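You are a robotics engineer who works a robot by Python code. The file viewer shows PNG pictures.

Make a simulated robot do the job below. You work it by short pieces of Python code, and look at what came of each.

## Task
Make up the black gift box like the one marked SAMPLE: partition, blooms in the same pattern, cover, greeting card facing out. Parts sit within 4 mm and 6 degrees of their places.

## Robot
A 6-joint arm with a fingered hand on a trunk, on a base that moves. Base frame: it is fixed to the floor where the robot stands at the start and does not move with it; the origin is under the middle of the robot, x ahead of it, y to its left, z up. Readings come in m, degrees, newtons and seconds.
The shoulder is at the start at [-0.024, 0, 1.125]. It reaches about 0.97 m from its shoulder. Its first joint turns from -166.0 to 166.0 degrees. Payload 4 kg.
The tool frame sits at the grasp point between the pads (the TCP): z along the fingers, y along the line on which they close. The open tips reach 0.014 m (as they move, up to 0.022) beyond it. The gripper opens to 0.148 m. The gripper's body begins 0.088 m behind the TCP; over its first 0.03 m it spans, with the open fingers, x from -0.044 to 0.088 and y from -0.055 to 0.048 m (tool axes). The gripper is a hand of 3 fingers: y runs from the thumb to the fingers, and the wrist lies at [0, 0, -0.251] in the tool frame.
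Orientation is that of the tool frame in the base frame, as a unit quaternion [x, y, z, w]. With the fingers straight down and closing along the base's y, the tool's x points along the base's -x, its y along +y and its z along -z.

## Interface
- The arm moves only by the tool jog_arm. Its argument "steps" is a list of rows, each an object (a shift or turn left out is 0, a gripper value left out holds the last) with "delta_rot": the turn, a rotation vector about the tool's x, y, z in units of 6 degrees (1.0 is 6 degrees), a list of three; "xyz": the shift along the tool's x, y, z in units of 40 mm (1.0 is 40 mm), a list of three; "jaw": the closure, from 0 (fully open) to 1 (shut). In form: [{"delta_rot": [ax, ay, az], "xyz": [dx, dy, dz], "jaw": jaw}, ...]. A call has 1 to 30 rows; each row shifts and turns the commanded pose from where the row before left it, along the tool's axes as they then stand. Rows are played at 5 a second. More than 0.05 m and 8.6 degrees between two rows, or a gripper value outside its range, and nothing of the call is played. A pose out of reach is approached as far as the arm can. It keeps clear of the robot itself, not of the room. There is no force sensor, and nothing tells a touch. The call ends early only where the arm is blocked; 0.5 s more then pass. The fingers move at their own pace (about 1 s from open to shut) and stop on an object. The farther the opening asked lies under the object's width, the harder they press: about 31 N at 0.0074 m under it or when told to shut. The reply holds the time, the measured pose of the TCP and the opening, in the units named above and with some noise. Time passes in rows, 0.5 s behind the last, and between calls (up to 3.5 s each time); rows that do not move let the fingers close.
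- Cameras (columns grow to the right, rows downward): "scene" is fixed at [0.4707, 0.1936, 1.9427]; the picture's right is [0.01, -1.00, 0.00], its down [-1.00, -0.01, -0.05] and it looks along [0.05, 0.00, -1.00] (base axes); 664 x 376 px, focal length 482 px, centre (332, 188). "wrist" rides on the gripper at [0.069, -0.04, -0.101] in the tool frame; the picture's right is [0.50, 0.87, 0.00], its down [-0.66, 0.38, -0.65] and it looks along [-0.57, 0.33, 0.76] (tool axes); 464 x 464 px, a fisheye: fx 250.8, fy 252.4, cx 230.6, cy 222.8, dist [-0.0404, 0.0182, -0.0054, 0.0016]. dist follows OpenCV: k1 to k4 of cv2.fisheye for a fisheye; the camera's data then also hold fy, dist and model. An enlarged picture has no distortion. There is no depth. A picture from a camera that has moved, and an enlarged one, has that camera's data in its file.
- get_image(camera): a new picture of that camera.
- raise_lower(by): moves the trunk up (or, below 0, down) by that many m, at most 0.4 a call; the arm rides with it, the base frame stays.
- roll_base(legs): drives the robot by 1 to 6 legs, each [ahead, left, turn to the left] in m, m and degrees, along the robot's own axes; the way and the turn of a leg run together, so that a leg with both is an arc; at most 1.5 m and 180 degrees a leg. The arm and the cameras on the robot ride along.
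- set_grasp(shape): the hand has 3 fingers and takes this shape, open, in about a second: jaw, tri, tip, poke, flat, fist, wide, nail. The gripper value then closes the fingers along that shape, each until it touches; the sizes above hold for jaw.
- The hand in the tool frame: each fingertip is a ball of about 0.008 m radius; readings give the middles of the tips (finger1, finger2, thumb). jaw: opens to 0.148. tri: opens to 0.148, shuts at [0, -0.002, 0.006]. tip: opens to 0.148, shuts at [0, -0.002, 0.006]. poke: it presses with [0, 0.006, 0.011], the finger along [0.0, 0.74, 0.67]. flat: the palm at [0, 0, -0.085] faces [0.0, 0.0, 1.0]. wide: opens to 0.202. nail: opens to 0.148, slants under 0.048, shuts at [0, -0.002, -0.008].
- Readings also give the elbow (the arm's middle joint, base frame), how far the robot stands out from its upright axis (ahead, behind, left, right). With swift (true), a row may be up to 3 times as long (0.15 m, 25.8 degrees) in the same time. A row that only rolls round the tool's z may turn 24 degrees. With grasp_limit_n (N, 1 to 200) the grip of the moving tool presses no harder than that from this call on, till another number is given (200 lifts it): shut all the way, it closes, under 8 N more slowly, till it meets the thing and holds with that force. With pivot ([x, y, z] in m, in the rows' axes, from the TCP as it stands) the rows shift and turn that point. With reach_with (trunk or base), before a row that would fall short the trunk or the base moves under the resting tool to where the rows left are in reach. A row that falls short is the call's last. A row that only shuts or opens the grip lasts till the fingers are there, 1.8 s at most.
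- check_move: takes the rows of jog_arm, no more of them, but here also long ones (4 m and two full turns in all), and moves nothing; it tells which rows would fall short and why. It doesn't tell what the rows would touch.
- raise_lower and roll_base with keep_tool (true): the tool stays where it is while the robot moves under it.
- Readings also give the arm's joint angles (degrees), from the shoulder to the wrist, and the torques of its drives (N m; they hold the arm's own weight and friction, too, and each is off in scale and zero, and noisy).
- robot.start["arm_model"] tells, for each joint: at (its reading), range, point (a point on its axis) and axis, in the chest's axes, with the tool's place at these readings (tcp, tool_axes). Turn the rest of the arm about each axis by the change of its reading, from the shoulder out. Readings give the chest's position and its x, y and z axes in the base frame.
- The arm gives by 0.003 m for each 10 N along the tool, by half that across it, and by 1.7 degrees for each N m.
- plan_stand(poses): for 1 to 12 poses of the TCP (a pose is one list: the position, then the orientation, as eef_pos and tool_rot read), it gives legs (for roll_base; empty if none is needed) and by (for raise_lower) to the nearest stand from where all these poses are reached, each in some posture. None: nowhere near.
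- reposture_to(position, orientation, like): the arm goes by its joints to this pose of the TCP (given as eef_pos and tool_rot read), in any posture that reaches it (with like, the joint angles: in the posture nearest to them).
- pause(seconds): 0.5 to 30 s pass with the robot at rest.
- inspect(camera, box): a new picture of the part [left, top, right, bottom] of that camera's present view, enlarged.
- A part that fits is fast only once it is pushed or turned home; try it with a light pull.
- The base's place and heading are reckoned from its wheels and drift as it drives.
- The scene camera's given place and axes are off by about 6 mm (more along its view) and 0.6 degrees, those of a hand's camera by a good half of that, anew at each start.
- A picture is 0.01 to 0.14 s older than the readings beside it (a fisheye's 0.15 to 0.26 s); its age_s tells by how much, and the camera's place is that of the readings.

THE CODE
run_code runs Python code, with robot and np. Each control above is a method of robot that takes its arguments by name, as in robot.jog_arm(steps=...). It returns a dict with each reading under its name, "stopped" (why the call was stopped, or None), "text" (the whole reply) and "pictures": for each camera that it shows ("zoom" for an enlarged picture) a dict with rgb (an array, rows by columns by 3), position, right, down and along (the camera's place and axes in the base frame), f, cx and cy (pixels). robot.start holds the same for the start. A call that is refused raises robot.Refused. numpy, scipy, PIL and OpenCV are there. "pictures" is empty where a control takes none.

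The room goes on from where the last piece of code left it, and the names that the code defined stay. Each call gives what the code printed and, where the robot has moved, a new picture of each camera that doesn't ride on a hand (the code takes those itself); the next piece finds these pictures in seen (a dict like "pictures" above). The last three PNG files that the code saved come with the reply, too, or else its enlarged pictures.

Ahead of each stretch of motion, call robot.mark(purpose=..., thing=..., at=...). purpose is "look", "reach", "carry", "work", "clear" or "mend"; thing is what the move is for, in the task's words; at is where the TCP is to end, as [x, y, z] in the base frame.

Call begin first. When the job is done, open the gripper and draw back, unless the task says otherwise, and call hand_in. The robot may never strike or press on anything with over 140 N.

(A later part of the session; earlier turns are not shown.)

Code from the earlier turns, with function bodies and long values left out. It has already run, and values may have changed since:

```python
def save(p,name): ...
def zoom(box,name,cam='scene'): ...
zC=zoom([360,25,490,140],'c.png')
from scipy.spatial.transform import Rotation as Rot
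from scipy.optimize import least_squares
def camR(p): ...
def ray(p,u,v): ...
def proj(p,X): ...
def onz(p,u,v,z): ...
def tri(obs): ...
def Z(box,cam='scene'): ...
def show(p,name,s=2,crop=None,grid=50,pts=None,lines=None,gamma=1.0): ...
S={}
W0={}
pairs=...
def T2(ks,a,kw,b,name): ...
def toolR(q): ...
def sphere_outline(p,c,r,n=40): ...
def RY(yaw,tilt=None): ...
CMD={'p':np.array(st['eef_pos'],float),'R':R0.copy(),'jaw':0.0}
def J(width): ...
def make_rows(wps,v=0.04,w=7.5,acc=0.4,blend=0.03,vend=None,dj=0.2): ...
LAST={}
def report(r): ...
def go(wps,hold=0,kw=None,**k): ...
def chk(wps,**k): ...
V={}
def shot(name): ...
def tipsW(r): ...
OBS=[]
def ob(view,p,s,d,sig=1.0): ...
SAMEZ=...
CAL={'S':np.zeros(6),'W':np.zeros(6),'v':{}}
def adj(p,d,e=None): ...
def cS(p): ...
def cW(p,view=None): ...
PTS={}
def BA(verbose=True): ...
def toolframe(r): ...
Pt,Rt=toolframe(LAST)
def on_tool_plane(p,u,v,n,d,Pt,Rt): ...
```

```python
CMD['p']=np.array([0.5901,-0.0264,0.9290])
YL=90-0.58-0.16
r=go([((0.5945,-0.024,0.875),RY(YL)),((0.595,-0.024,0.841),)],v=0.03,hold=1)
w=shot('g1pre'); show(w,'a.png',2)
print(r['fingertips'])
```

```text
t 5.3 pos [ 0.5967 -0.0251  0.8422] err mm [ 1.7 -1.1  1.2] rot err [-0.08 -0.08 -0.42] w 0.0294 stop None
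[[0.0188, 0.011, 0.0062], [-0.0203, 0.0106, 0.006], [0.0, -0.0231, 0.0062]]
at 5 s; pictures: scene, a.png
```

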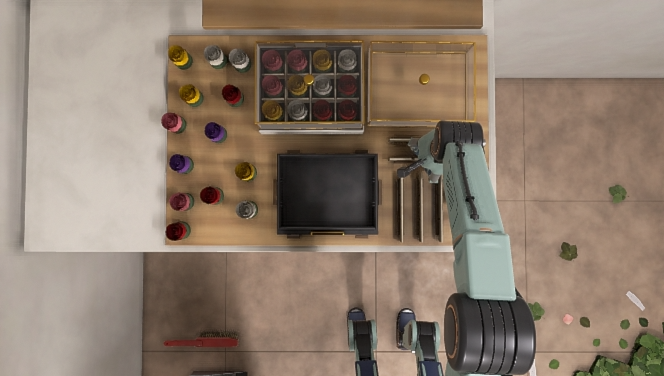

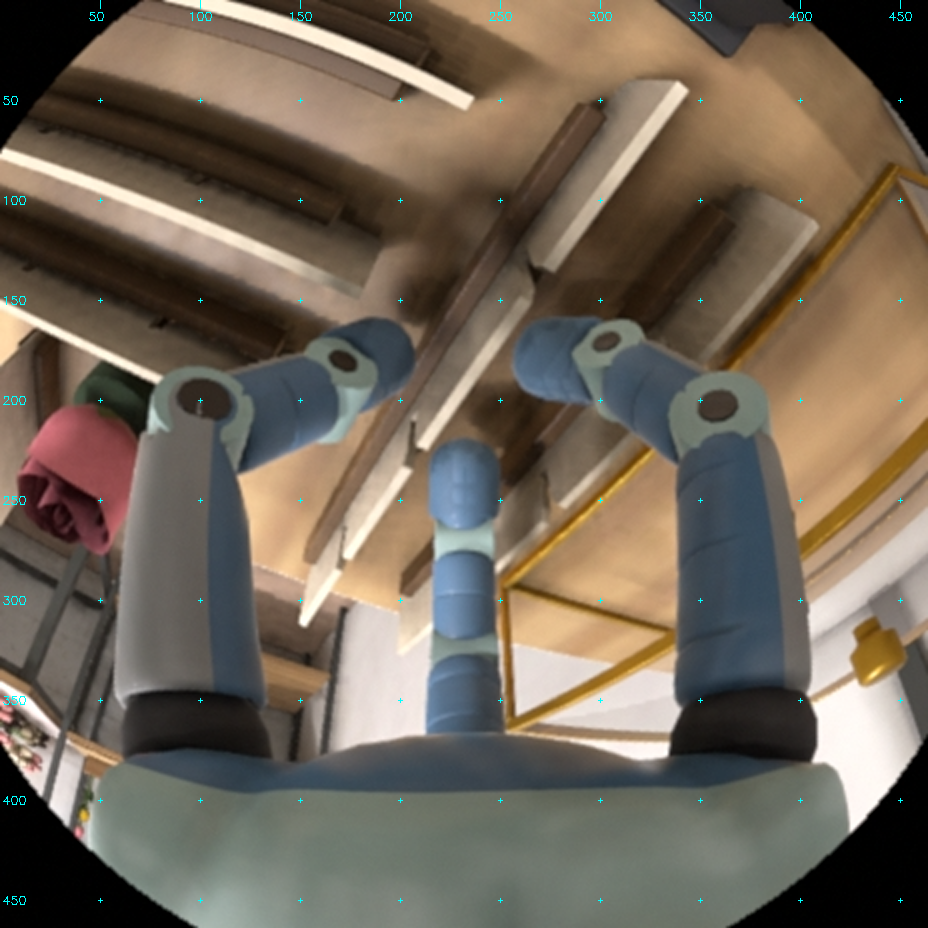

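```python
V['g1a']=Z([180,20,400,200],'wrist'); V['g1b']=Z([130,140,310,330],'wrist')
names=['S1f','S2f','S3f','LnL','LnR','LfL','LfR','flFR','cvTNR','cvBNL']
P_=np.array([PTS[n] for n in names])
show(cW(V['g1a']),'a.png',2.5,pts=P_); show(cW(V['g1b']),'b.png',2.5,pts=P_)
```

```text
at 5 s; pictures: a.png, b.png
```

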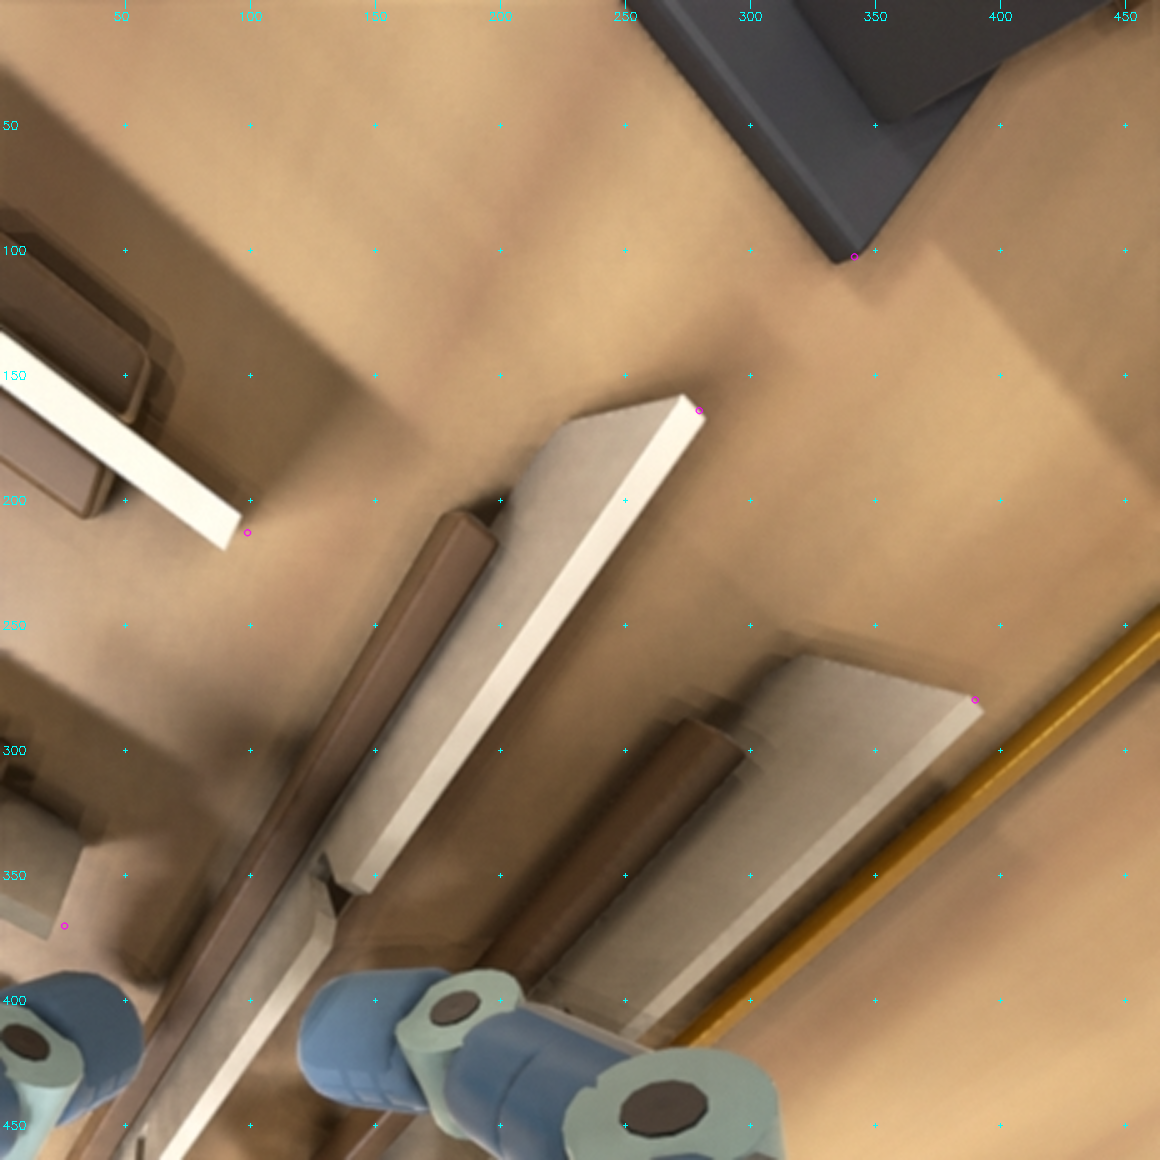

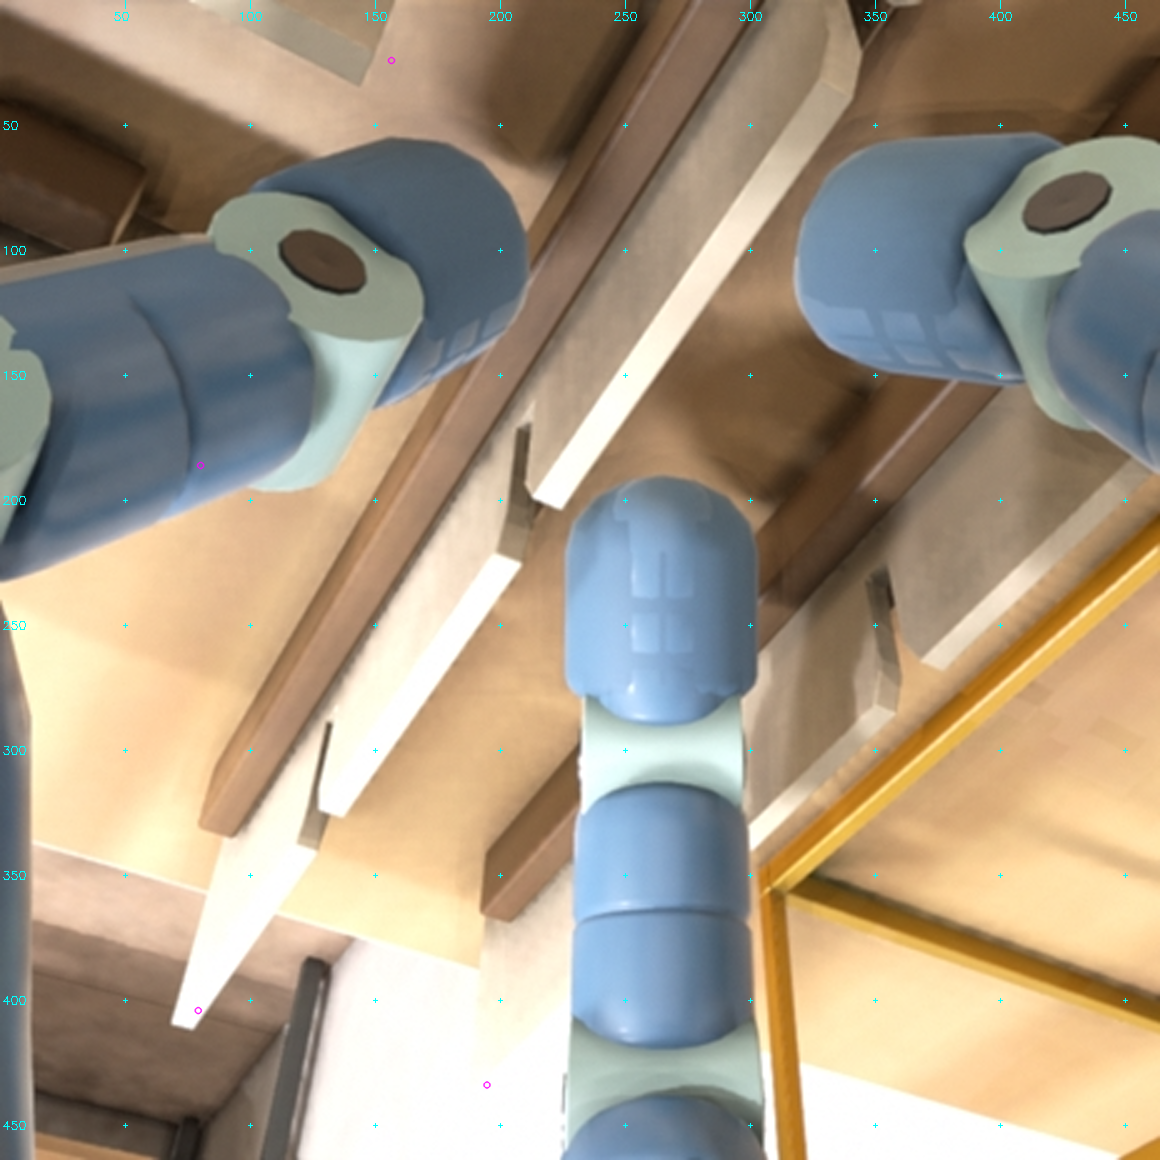

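```python
r=robot.pause(seconds=0.5); report(r); print(r['fingertips'])
V['g1a']=Z([180,20,400,200],'wrist'); V['g1b']=Z([130,140,310,330],'wrist')
show(cW(V['g1a']),'a.png',2.5,pts=P_); show(cW(V['g1b']),'b.png',2.5,pts=P_)
```

```text
t 5.8 pos [ 0.5967 -0.0251  0.8424] err mm [ 1.7 -1.1  1.4] rot err [-0.08 -0.08 -0.42] w 0.0294 stop None
[[0.0188, 0.011, 0.0062], [-0.0203, 0.0106, 0.006], [0.0, -0.0231, 0.0062]]
at 6 s; pictures: scene, a.png, b.png
```

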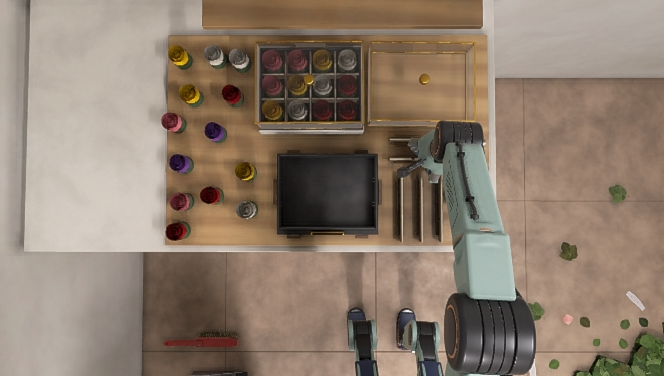

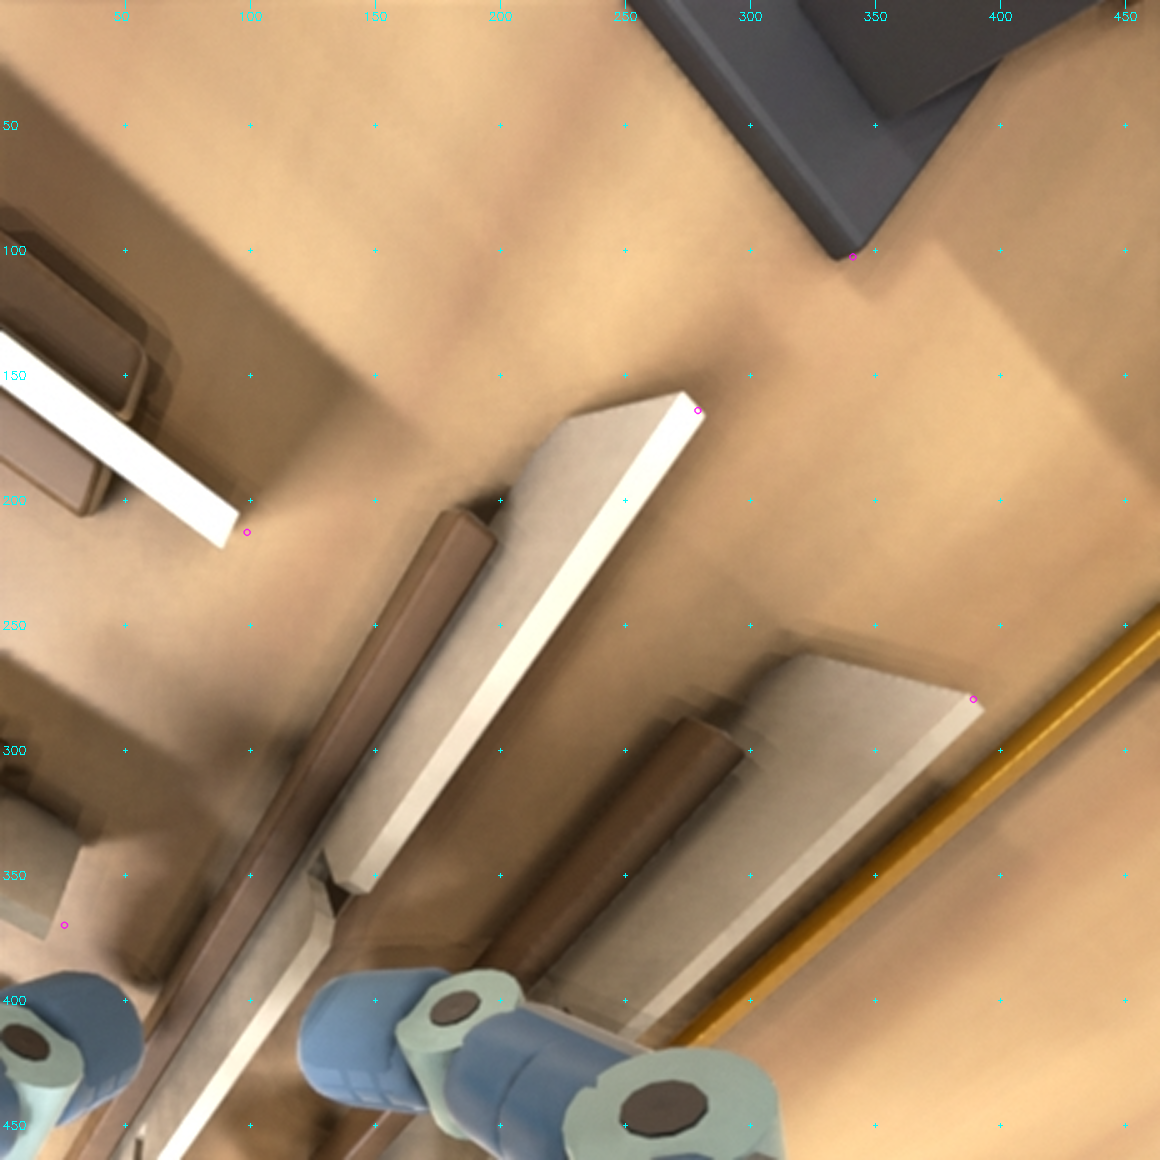

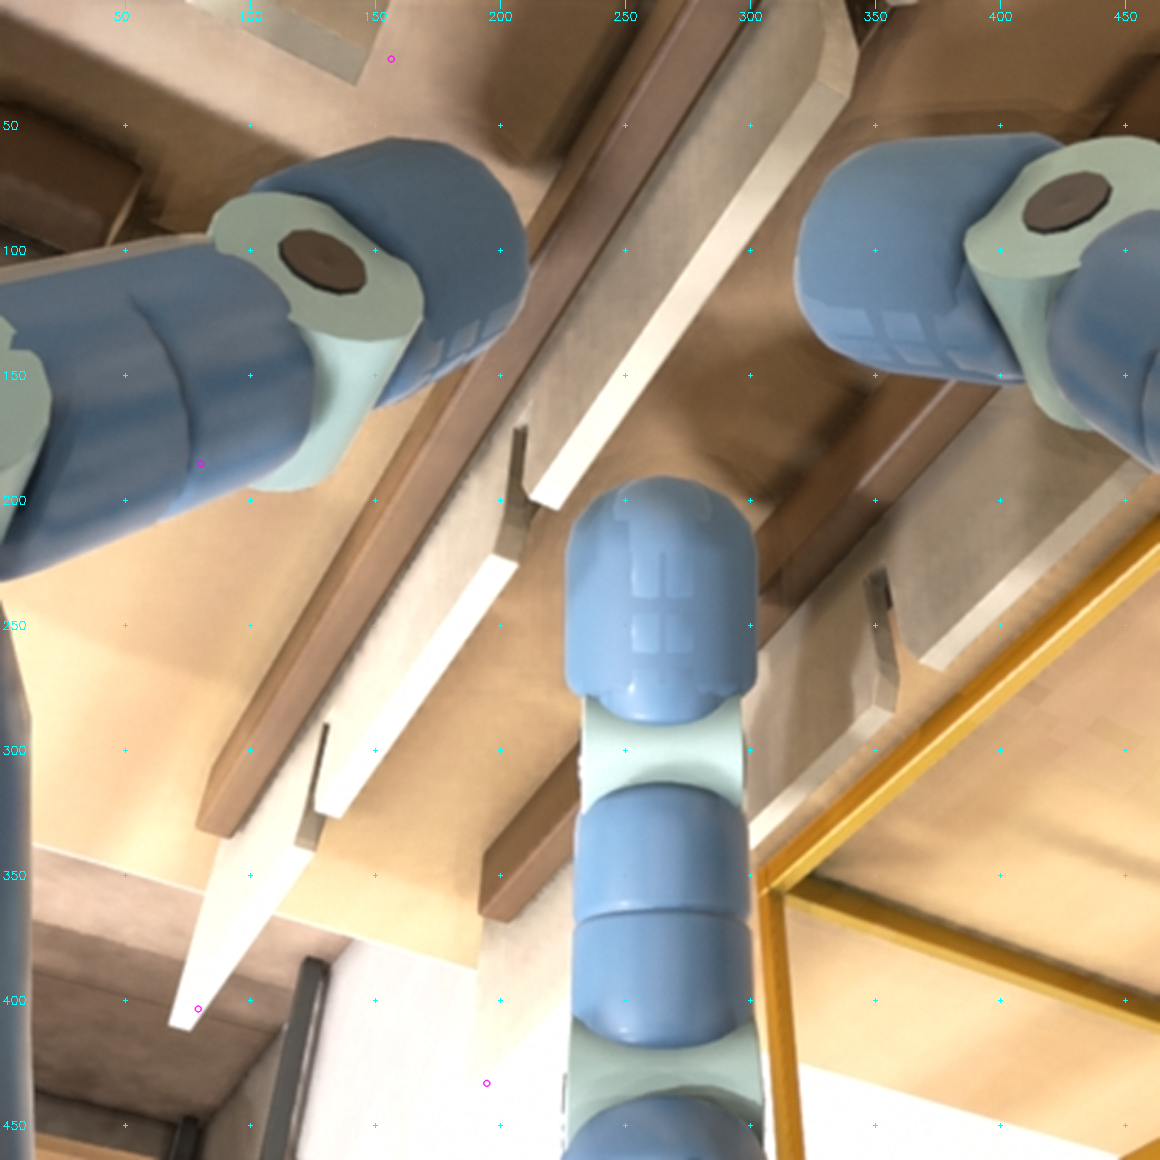

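```python
ob('g1',V['g1a'],2.5,dict(S1f=(231,530),S2f=(48,930),LnL=(694,403),LfL=(977,701),flFR=(858,252)))
ob('g1',V['g1b'],2.5,dict(S2f=(361,73),LnR=(180,1028)))
BA()
```

```text
rms 0.5251116874946726 
S [ 0.1173 -2.1345  5.0122] [-0.0813 -0.086  -0.2965] 
W [-1.6836  3.2711  2.5858] [-0.0404  0.028  -0.0774] sd [0.9106 1.8923 2.0079] [0.1066 0.1822 0.2064]
g1 [ 0.44  0.24 -0.41] [0.03 0.01 0.02]
h1 [-0.53 -0.3   0.67] [-0.03  0.06  0.02]
w0 [ 0.03  0.05 -0.11] [ 0.06  0.01 -0.03]
LfL [0.6331 0.0654 0.8482] [1.1 1.2 2.7]
LfR [ 0.6355 -0.1485  0.8483] [0.9 1.  2.7]
LnL [0.5885 0.065  0.8483] [1.  1.  2.7]
LnR [ 0.5907 -0.1489  0.8484] [0.7 0.8 2.7]
S1f [0.5585 0.0375 0.8484] [0.9 0.9 2.7]
S1n [0.4002 0.0362 0.8483] [0.9 0.8 2.7]
S2f [ 0.5589 -0.0074  0.8484] [0.8 0.8 2.7]
S2n [ 0.401  -0.0088  0.8484] [0.7 0.7 2.7]
S3f [ 0.5593 -0.0521  0.8484] [0.7 0.7 2.7]
S3n [ 0.4015 -0.0537  0.8482] [0.6 0.6 2.7]
cardL [ 0.4511 -0.0839  0.8641] [0.5 0.5 2.7]
cardR [ 0.4516 -0.1516  0.8641] [0.6 0.6 2.7]
cvBNL [0.6696 0.1131 0.8158] [1.6 1.5 3.4]
cvTNL [0.6683 0.1133 0.8872] [1.5 1.4 2.8]
cvTNR [ 0.669  -0.1172  0.8873] [1.1 1.3 2.8]
flFR [0.6036 0.0893 0.8187] [1.2 1.2 2.8]
flNL [0.4137 0.322  0.8186] [2.  1.8 2.8]
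flNR [0.4155 0.0873 0.8186] [1.1 1.  2.8]
hNL [0.4138 0.2423 0.8367] [1.7 1.5 2.9]
hNR [0.4148 0.1672 0.8369] [1.4 1.2 2.9]
wFL [0.5952 0.3174 0.8579] [2.1 1.8 2.8]
wFR [0.5974 0.0955 0.8579] [1.2 1.2 2.8]
wNL [0.4276 0.3155 0.8579] [2.  1.7 2.8]
wNR [0.4293 0.0943 0.858 ] [1.1 1.  2.8]
at 6 s; pictures: none, as the robot has not moved
```

```python
r=go([(CMD['p']+[-0.0043,0.0005,0],RY(YL-0.3))],hold=0)
def grip(jaw,limit=None):
    kw={} if limit is None else {'grasp_limit_n':limit}
    r=robot.jog_arm(steps=[{'jaw':jaw}],**kw); CMD['jaw']=jaw; report(r); print(r['fingertips']); return r
r=grip(1.0,15)
V['g2a']=Z([180,20,400,200],'wrist'); V['g2b']=Z([130,140,310,330],'wrist')
P_=np.array([PTS[n] for n in names])
show(cW(V['g2a']),'a.png',2.5,pts=P_); show(cW(V['g2b']),'b.png',2.5,pts=P_,lines=[sphere_outline(cW(V['g2b']),t,0.008) for t in tipsW(r)])
```

```text
t 6.2 pos [ 0.5906 -0.0237  0.8419] err mm [-0.1 -0.2  0.9] rot err [ 0.    0.   -0.07] w 0.0294 stop None
t 7.7 pos [ 0.5919 -0.0237  0.8417] err mm [ 1.2 -0.2  0.7] rot err [ 0.    0.   -0.07] w 0.003 stop None
[[0.006, 0.0038, 0.0054], [-0.0063, 0.0038, 0.0052], [0.0001, -0.01, 0.0051]]
at 8 s; pictures: scene, a.png, b.png
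```

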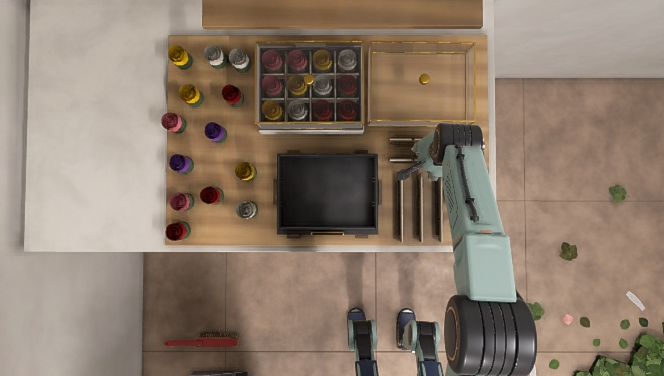

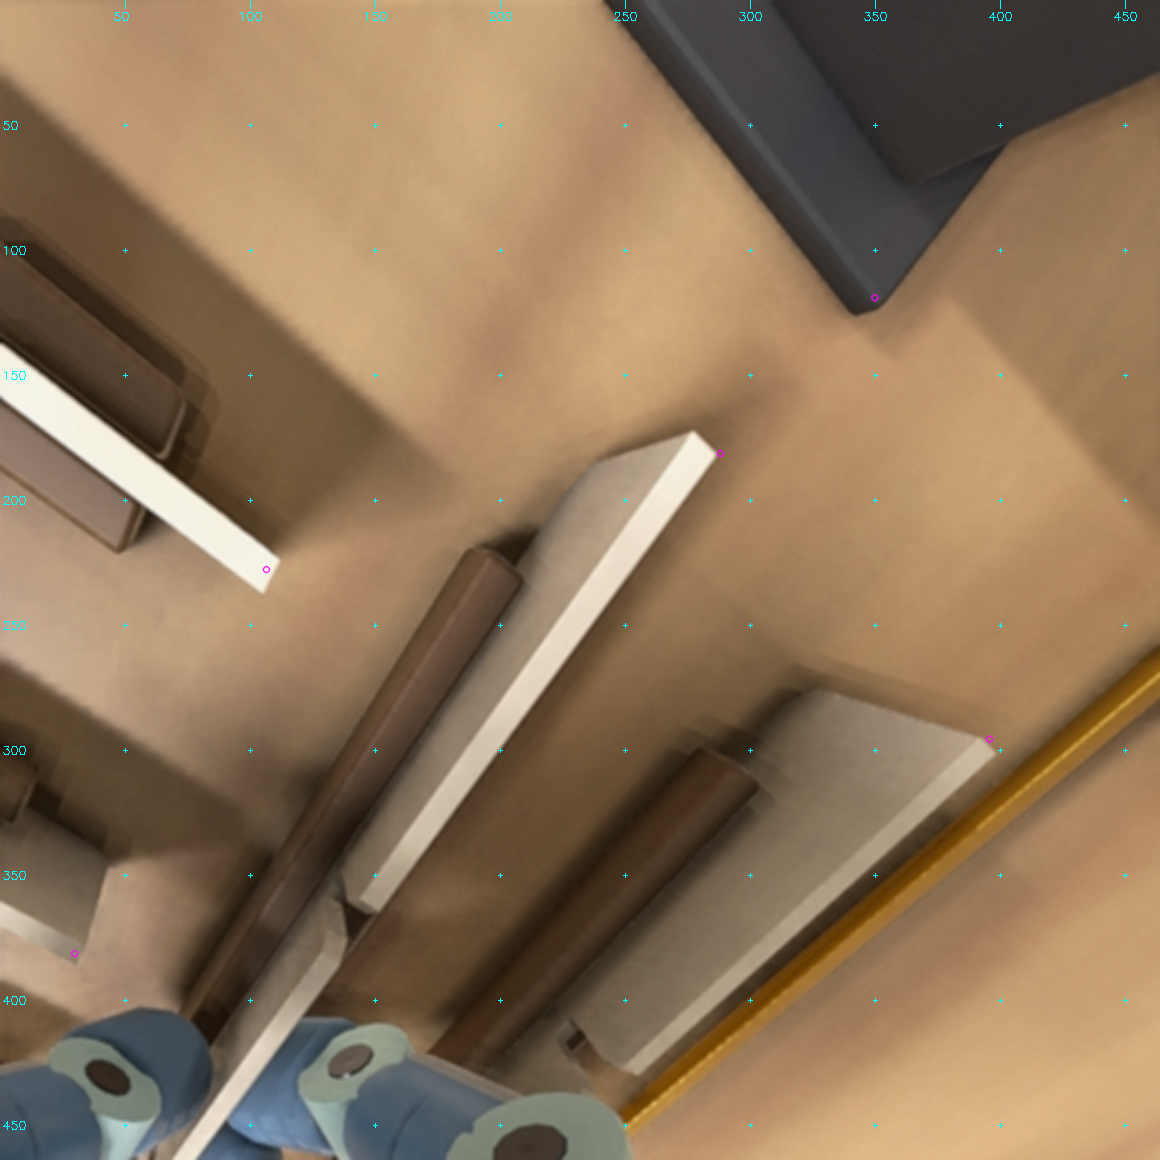

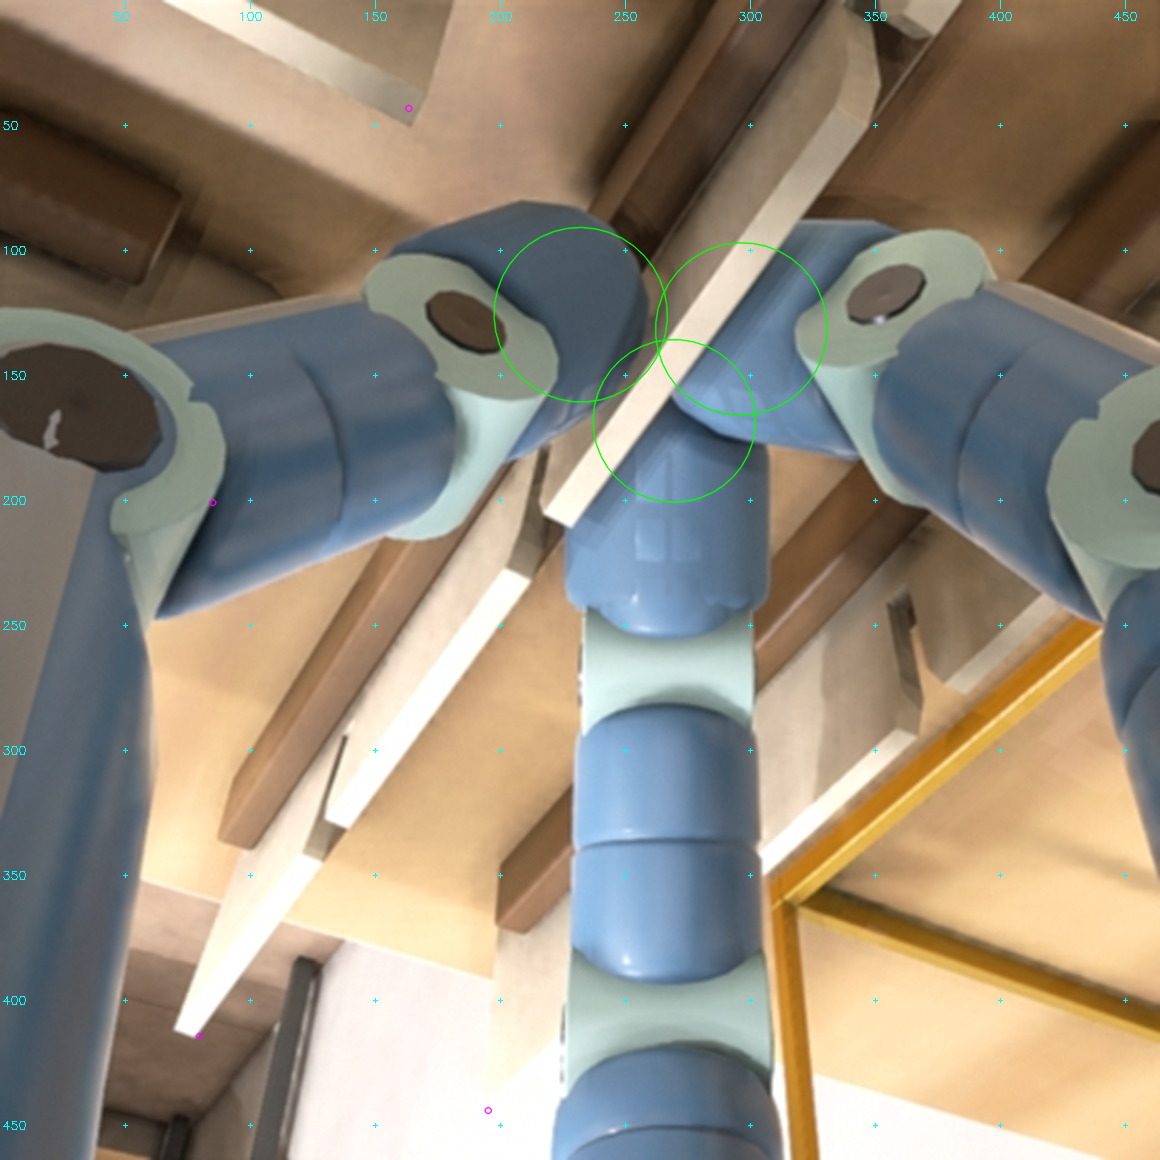

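```python
ob('g2',V['g2a'],2.5,dict(S1f=(271,576),S2f=(80,956),LfL=(986,744),flFR=(879,307)))
ob('g2',V['g2b'],2.5,dict(S2f=(416,113),cvTNR=(765,908)))
robot.mark(purpose='carry',thing='long partition strip into the far guides',at=[0.5427,0.2242,0.848])
p0=CMD['p'].copy()
r=go([(p0+[0.001,0,0.02],),(p0+[0.001,0,0.066],),((0.5427,0.2242,0.908),),((0.5427,0.2242,0.894),)],v=0.03,blend=0.02,acc=0.25,hold=2)
print(r['fingertips'])
w=shot('p1'); show(w,'a.png',2)
S['p1']=Z([270,140,390,208]); show(S['p1'],'b.png',2,gamma=0.7)
```

```text
t 11.1 pos [0.5404 0.2233 0.895 ] err mm [-2.3 -0.9  1. ] rot err [ 0.    0.   -0.07] w 0.0033 stop None
[[0.0046, 0.0039, 0.0057], [-0.0051, 0.0039, 0.0053], [0.0, -0.0091, 0.0048]]
at 11 s; pictures: scene, a.png, b.png
```

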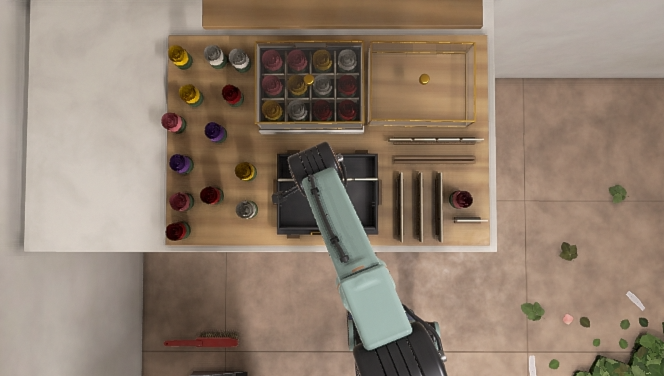

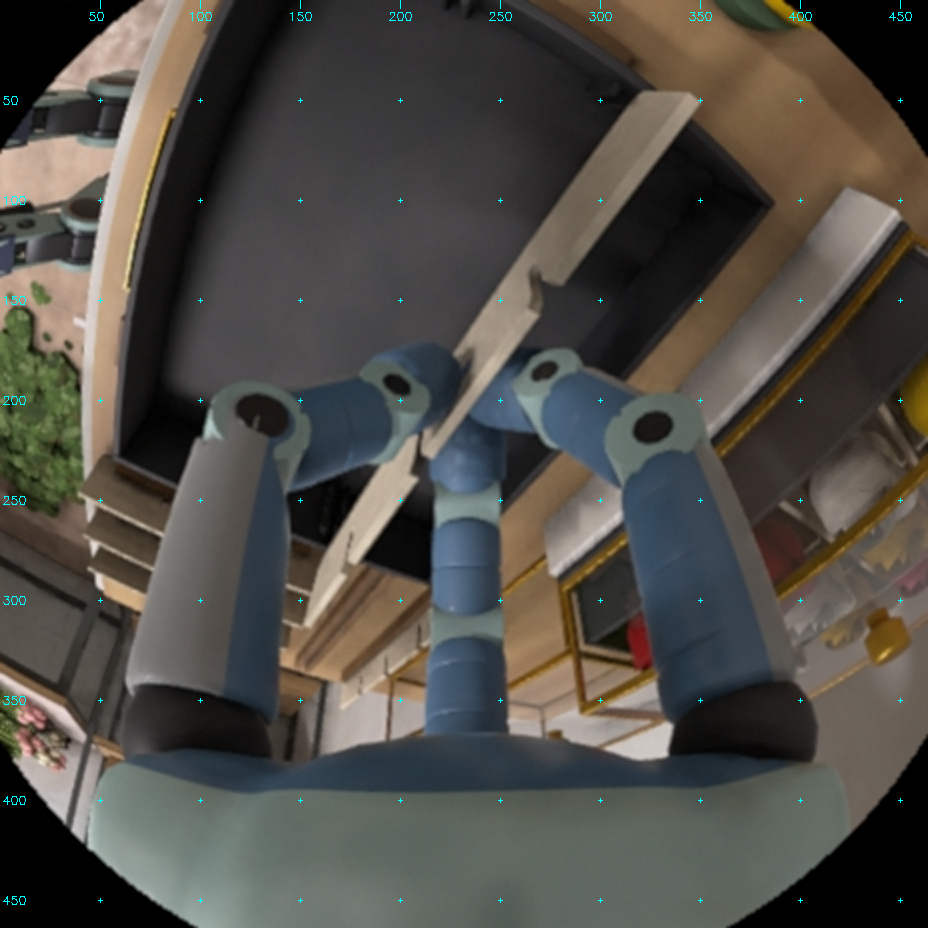

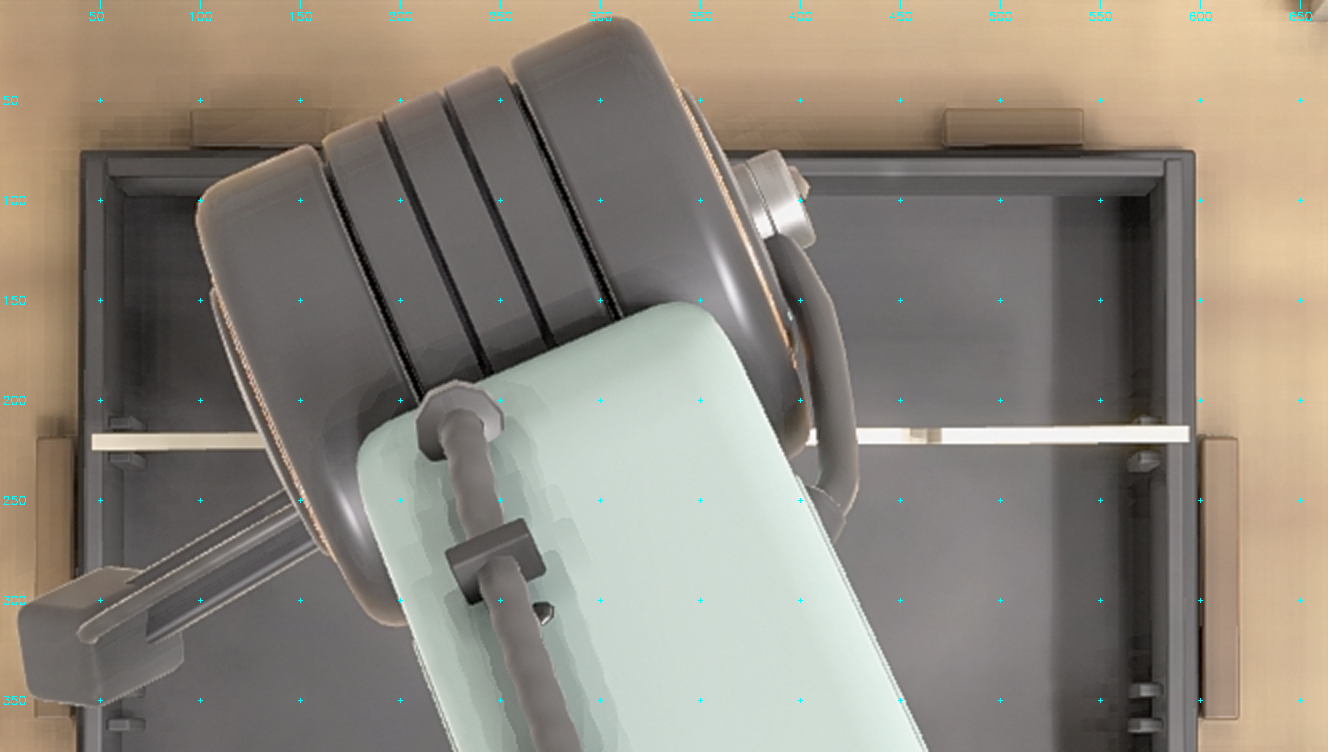

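```python
V['p1a']=Z([270,10,400,140],'wrist'); V['p1b']=Z([130,215,240,325],'wrist')
show(V['p1a'],'a.png',2.5,gamma=0.55); show(V['p1b'],'b.png',2.5,gamma=0.55)
S['p1z']=Z([273,150,383,212]); show(S['p1z'],'c.png',2,gamma=0.7)
```

```text
at 11 s; pictures: a.png, b.png, c.png
```

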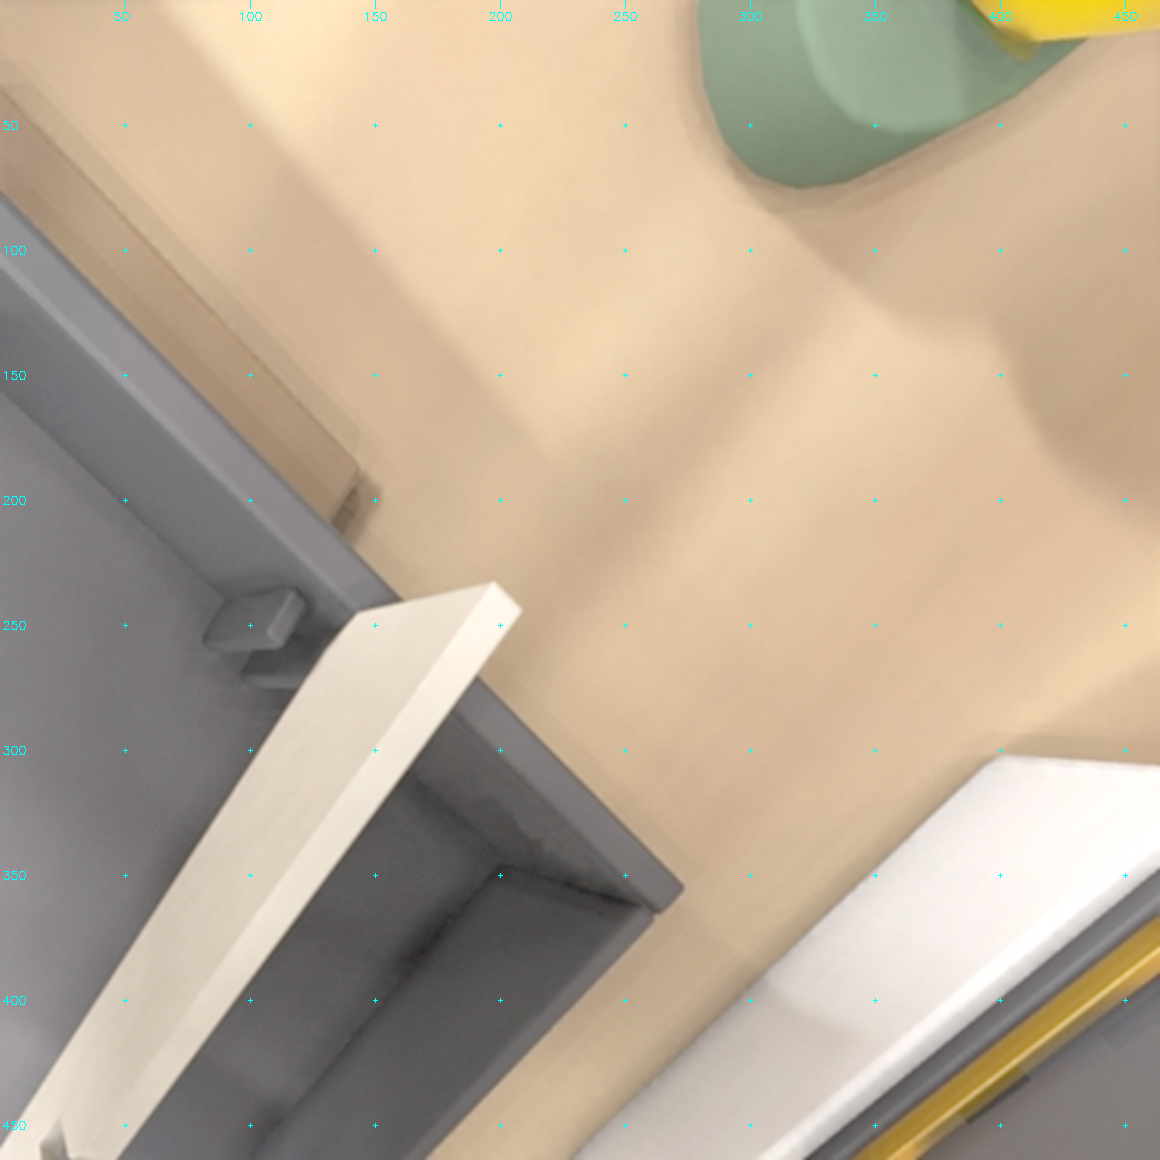

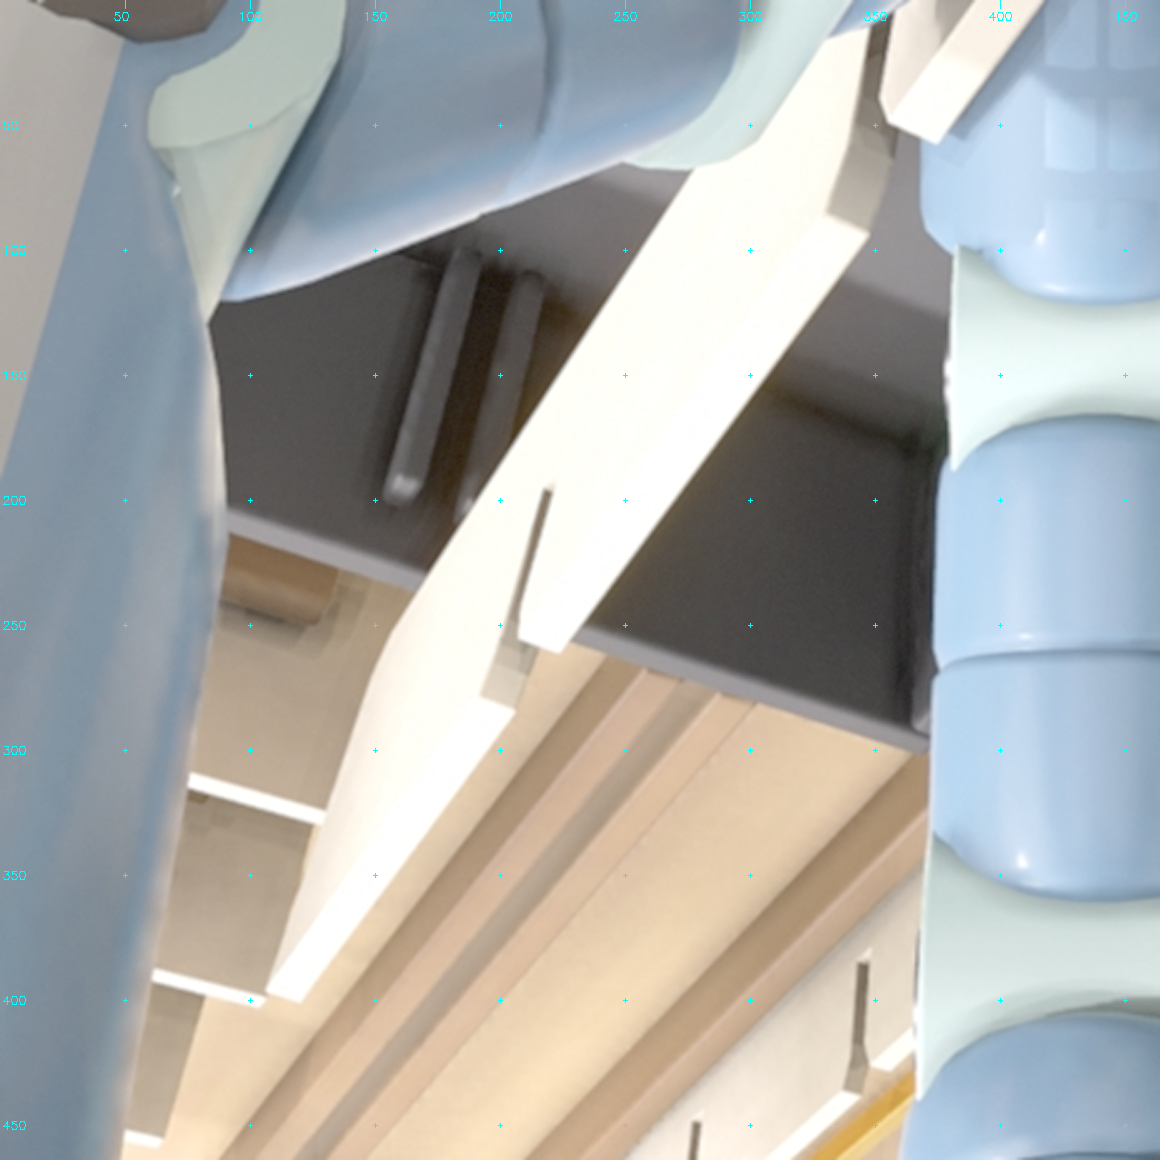

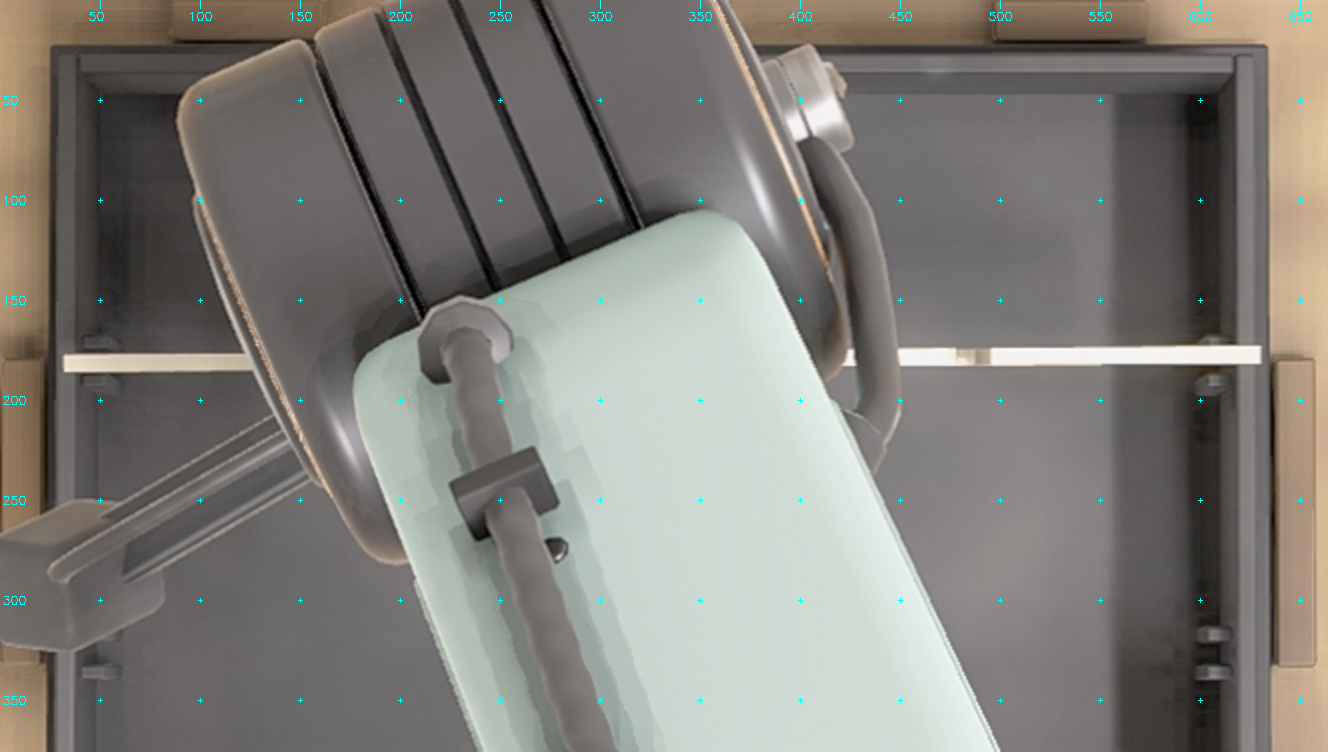

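```python
import inspect as _i
PN=[0.0006,0.15]
def BA(verbose=True,only=None):
    names=sorted({o[0] for o in OBS}); views=sorted({o[1] for o in OBS}-{'S'})
    X0=[]
    for n in names:
        os_=[((cS(o[2]) if o[1]=='S' else cW(o[2])),o[3],o[4]) for o in OBS if o[0]==n]
        if n in PTS: X0.append(PTS[n])
        elif len({o[1] for o in OBS if o[0]==n})>1: X0.append(tri(os_)[0])
        else: X0.append(onz(*os_[0],0.85))
    x0=np.r_[CAL['S'],CAL['W'],np.ravel([CAL['v'].get(v,np.zeros(6)) for v in views]),np.ravel(X0)]
    groups={}
    for i,o in enumerate(OBS): groups.setdefault(id(o[2]),[]).append(i)
    ni={n:i for i,n in enumerate(names)}
    G=[(OBS[g[0]],g,[ni[OBS[i][0]] for i in g],np.array([OBS[i][3:5] for i in g]),np.array([[OBS[i][5]*0.7] for i in g])) for g in groups.values()]
    cache={}
    def res(x,split=False):
        dS,dW=x[:6],x[6:12]; E=x[12:12+6*len(views)].reshape(-1,6); X=x[12+6*len(views):].reshape(-1,3)
        out=np.zeros((len(OBS),2))
        for k,(o,g,idx,uv0,sg) in enumerate(G):
            par=dS if o[1]=='S' else np.r_[dW,E[views.index(o[1])]]
            key=(par.tobytes(),X[idx].tobytes())
            if (k,key) not in cache:
                q=adj(o[2],dS) if o[1]=='S' else adj(o[2],dW,E[views.index(o[1])])
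                cache[(k,key)]=(proj(q,X[idx])-uv0)/sg
            out[g]=cache[(k,key)]
        if split: return out
        pr=[dS[:3]/[.005,.005,.01],dS[3:]/np.radians(.5),dW[:3]/.002,dW[3:]/np.radians(.3),(E[:,:3]/PN[0]).ravel(),(E[:,3:]/np.radians(PN[1])).ravel()]
        for g in SAMEZ:
            z=X[[ni[n] for n in g if n in ni],2]
            if len(z)>1: pr.append((z-z.mean())/.0003)
        pr.append(((X-np.array(X0))/0.05).ravel())
        return np.concatenate([out.ravel()]+pr)
    s=least_squares(res,x0,x_scale=1e-3,loss='soft_l1',f_scale=2,max_nfev=30)
    x=s.x; CAL['S']=x[:6]; CAL['W']=x[6:12]
    for i,v in enumerate(views): CAL['v'][v]=x[12+6*i:18+6*i]
    X=x[12+6*len(views):].reshape(-1,3); PTS.update({n:X[i] for i,n in enumerate(names)})
    sd=np.sqrt(np.diag(np.linalg.inv(s.jac.T@s.jac)))
    r=res(x,True)
    print('rms',np.sqrt((r**2).mean()),'\nS',x[:3]*1e3,np.degrees(x[3:6]),'\nW',x[6:9]*1e3,np.degrees(x[9:12]),'sd',sd[6:9]*1e3,np.degrees(sd[9:12]))
    for v in views: print(v,np.round(CAL['v'][v][:3]*1e3,2),np.round(np.degrees(CAL['v'][v][3:]),2))
    for o,e in zip(OBS,r):
        if np.abs(e).max()>2.5: print('  big',o[0],o[1],np.round(e,1))
    if verbose:
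        sx=sd[12+6*len(views):].reshape(-1,3)
        for i,n in enumerate(names):
            if only is None or any(n.startswith(a) for a in only): print(n,X[i],np.round(sx[i]*1e3,1))
ob('p1',V['p1a'],2.5,dict(wFL=(684,887),p1L=(508,596),rFLn=(285,619)))
ob('p1',V['p1b'],2.5,dict(p1R=(284,996),rFRn=(402,492)))
ob('p1',V['p1'],2,dict(cvTNL=(582,712)),1.0) if False else None
ob('S',S['p1z'],2,dict(p1L=(64,363),p1R=(1261,354),rFLn=(97,382),rFRn=(1213,382),rFLf=(97,342),rFRf=(1213,343),rNLn=(97,672),rNRf=(1213,634),rNRn=(1213,672),wFL=(58,54),wFR=(1253,56)))
SAMEZ.append(['rFLn','rFRn','rFLf','rFRf','rNLn','rNRf','rNRn'])
V['p1c']=Z([30,30,210,290],'wrist'); show(V['p1c'],'a.png',2.5,gamma=0.55)
BA()
```

```text
rms 11.038501862922882 
S [-0.325   0.5499 -3.2834] [ 0.0681 -0.2245 -0.3157] 
W [-0.4691  1.7834  1.3537] [-0.3147  0.1301 -0.0701] sd [0.8445 1.5434 1.6709] [0.1275 0.1465 0.1532]
g1 [ 0.62  0.04 -1.22] [0.12 0.02 0.  ]
g2 [-0.43  0.21  0.47] [-0.55 -0.4   0.17]
h1 [-0.35 -0.39  0.31] [ 0.06  0.4  -0.08]
p1 [0.13 0.   0.31] [ 0.01 -0.05 -0.01]
w0 [ 0.06  0.11 -0.17] [ 0.01  0.05 -0.02]
  big cvTNL S [-23.1  -0.8]
  big cvTNR S [-0.5 -2.5]
  big flFR h1 [3.1 1.4]
  big cvTNR h1 [ -16.6 -129.1]
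  big cvTNL h1 [-60.2   0.3]
  big cvTNR g2 [1.2 6.5]
LfL [0.6342 0.0675 0.8471] [0.9 0.8 2.2]
LfR [ 0.6367 -0.1482  0.8472] [0.8 0.8 2.2]
LnL [0.5893 0.0669 0.8471] [0.8 0.8 2.2]
LnR [ 0.5916 -0.1485  0.8473] [0.7 0.8 2.2]
S1f [0.5591 0.0393 0.8472] [0.7 0.7 2.2]
S1n [0.3995 0.0377 0.8472] [0.8 0.8 2.2]
S2f [ 0.5596 -0.006   0.8473] [0.7 0.7 2.2]
S2n [ 0.4002 -0.0074  0.8473] [0.7 0.7 2.2]
S3f [ 0.5598 -0.0509  0.8472] [0.7 0.7 2.2]
S3n [ 0.4007 -0.0526  0.8471] [0.7 0.7 2.2]
cardL [ 0.4507 -0.083   0.863 ] [0.7 0.6 2.3]
cardR [ 0.4513 -0.1513  0.8631] [0.7 0.7 2.3]
cvBNL [0.6715 0.1155 0.813 ] [1.3 1.1 3.1]
cvTNL [0.6853 0.1279 0.8072] [1.4 1.5 3.9]
cvTNR [ 0.6863 -0.14    0.8069] [1.5 1.6 3.9]
flFR [0.6047 0.0914 0.8171] [0.9 0.8 2.3]
flNL [0.4131 0.3263 0.8171] [1.3 1.3 2.3]
flNR [0.415  0.0895 0.817 ] [0.9 0.8 2.3]
hNL [0.4131 0.2458 0.835 ] [1.1 1.1 2.4]
hNR [0.4142 0.17   0.8353] [1.  1.  2.4]
p1L [0.535  0.3147 0.9045] [1.2 1.2 2.5]
p1R [0.5392 0.0999 0.9016] [0.8 0.8 2.3]
rFLf [0.5422 0.3145 0.8536] [1.2 1.2 2.3]
rFLn [0.5346 0.3145 0.8536] [1.2 1.2 2.3]
rFRf [0.5443 0.1046 0.8536] [0.8 0.8 2.3]
rFRn [0.537  0.1046 0.8536] [0.8 0.8 2.3]
rNLn [0.4801 0.3135 0.8536] [1.2 1.2 2.3]
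rNRf [0.4896 0.1042 0.8536] [0.8 0.8 2.3]
rNRn [0.4825 0.1042 0.8536] [0.8 0.8 2.3]
wFL [0.5961 0.3221 0.8566] [1.2 1.2 2.3]
wFR [0.5983 0.0978 0.8566] [0.9 0.8 2.3]
wNL [0.4269 0.3196 0.8566] [1.2 1.2 2.3]
wNR [0.4288 0.0964 0.8567] [0.8 0.8 2.3]
at 11 s; pictures: a.png
```

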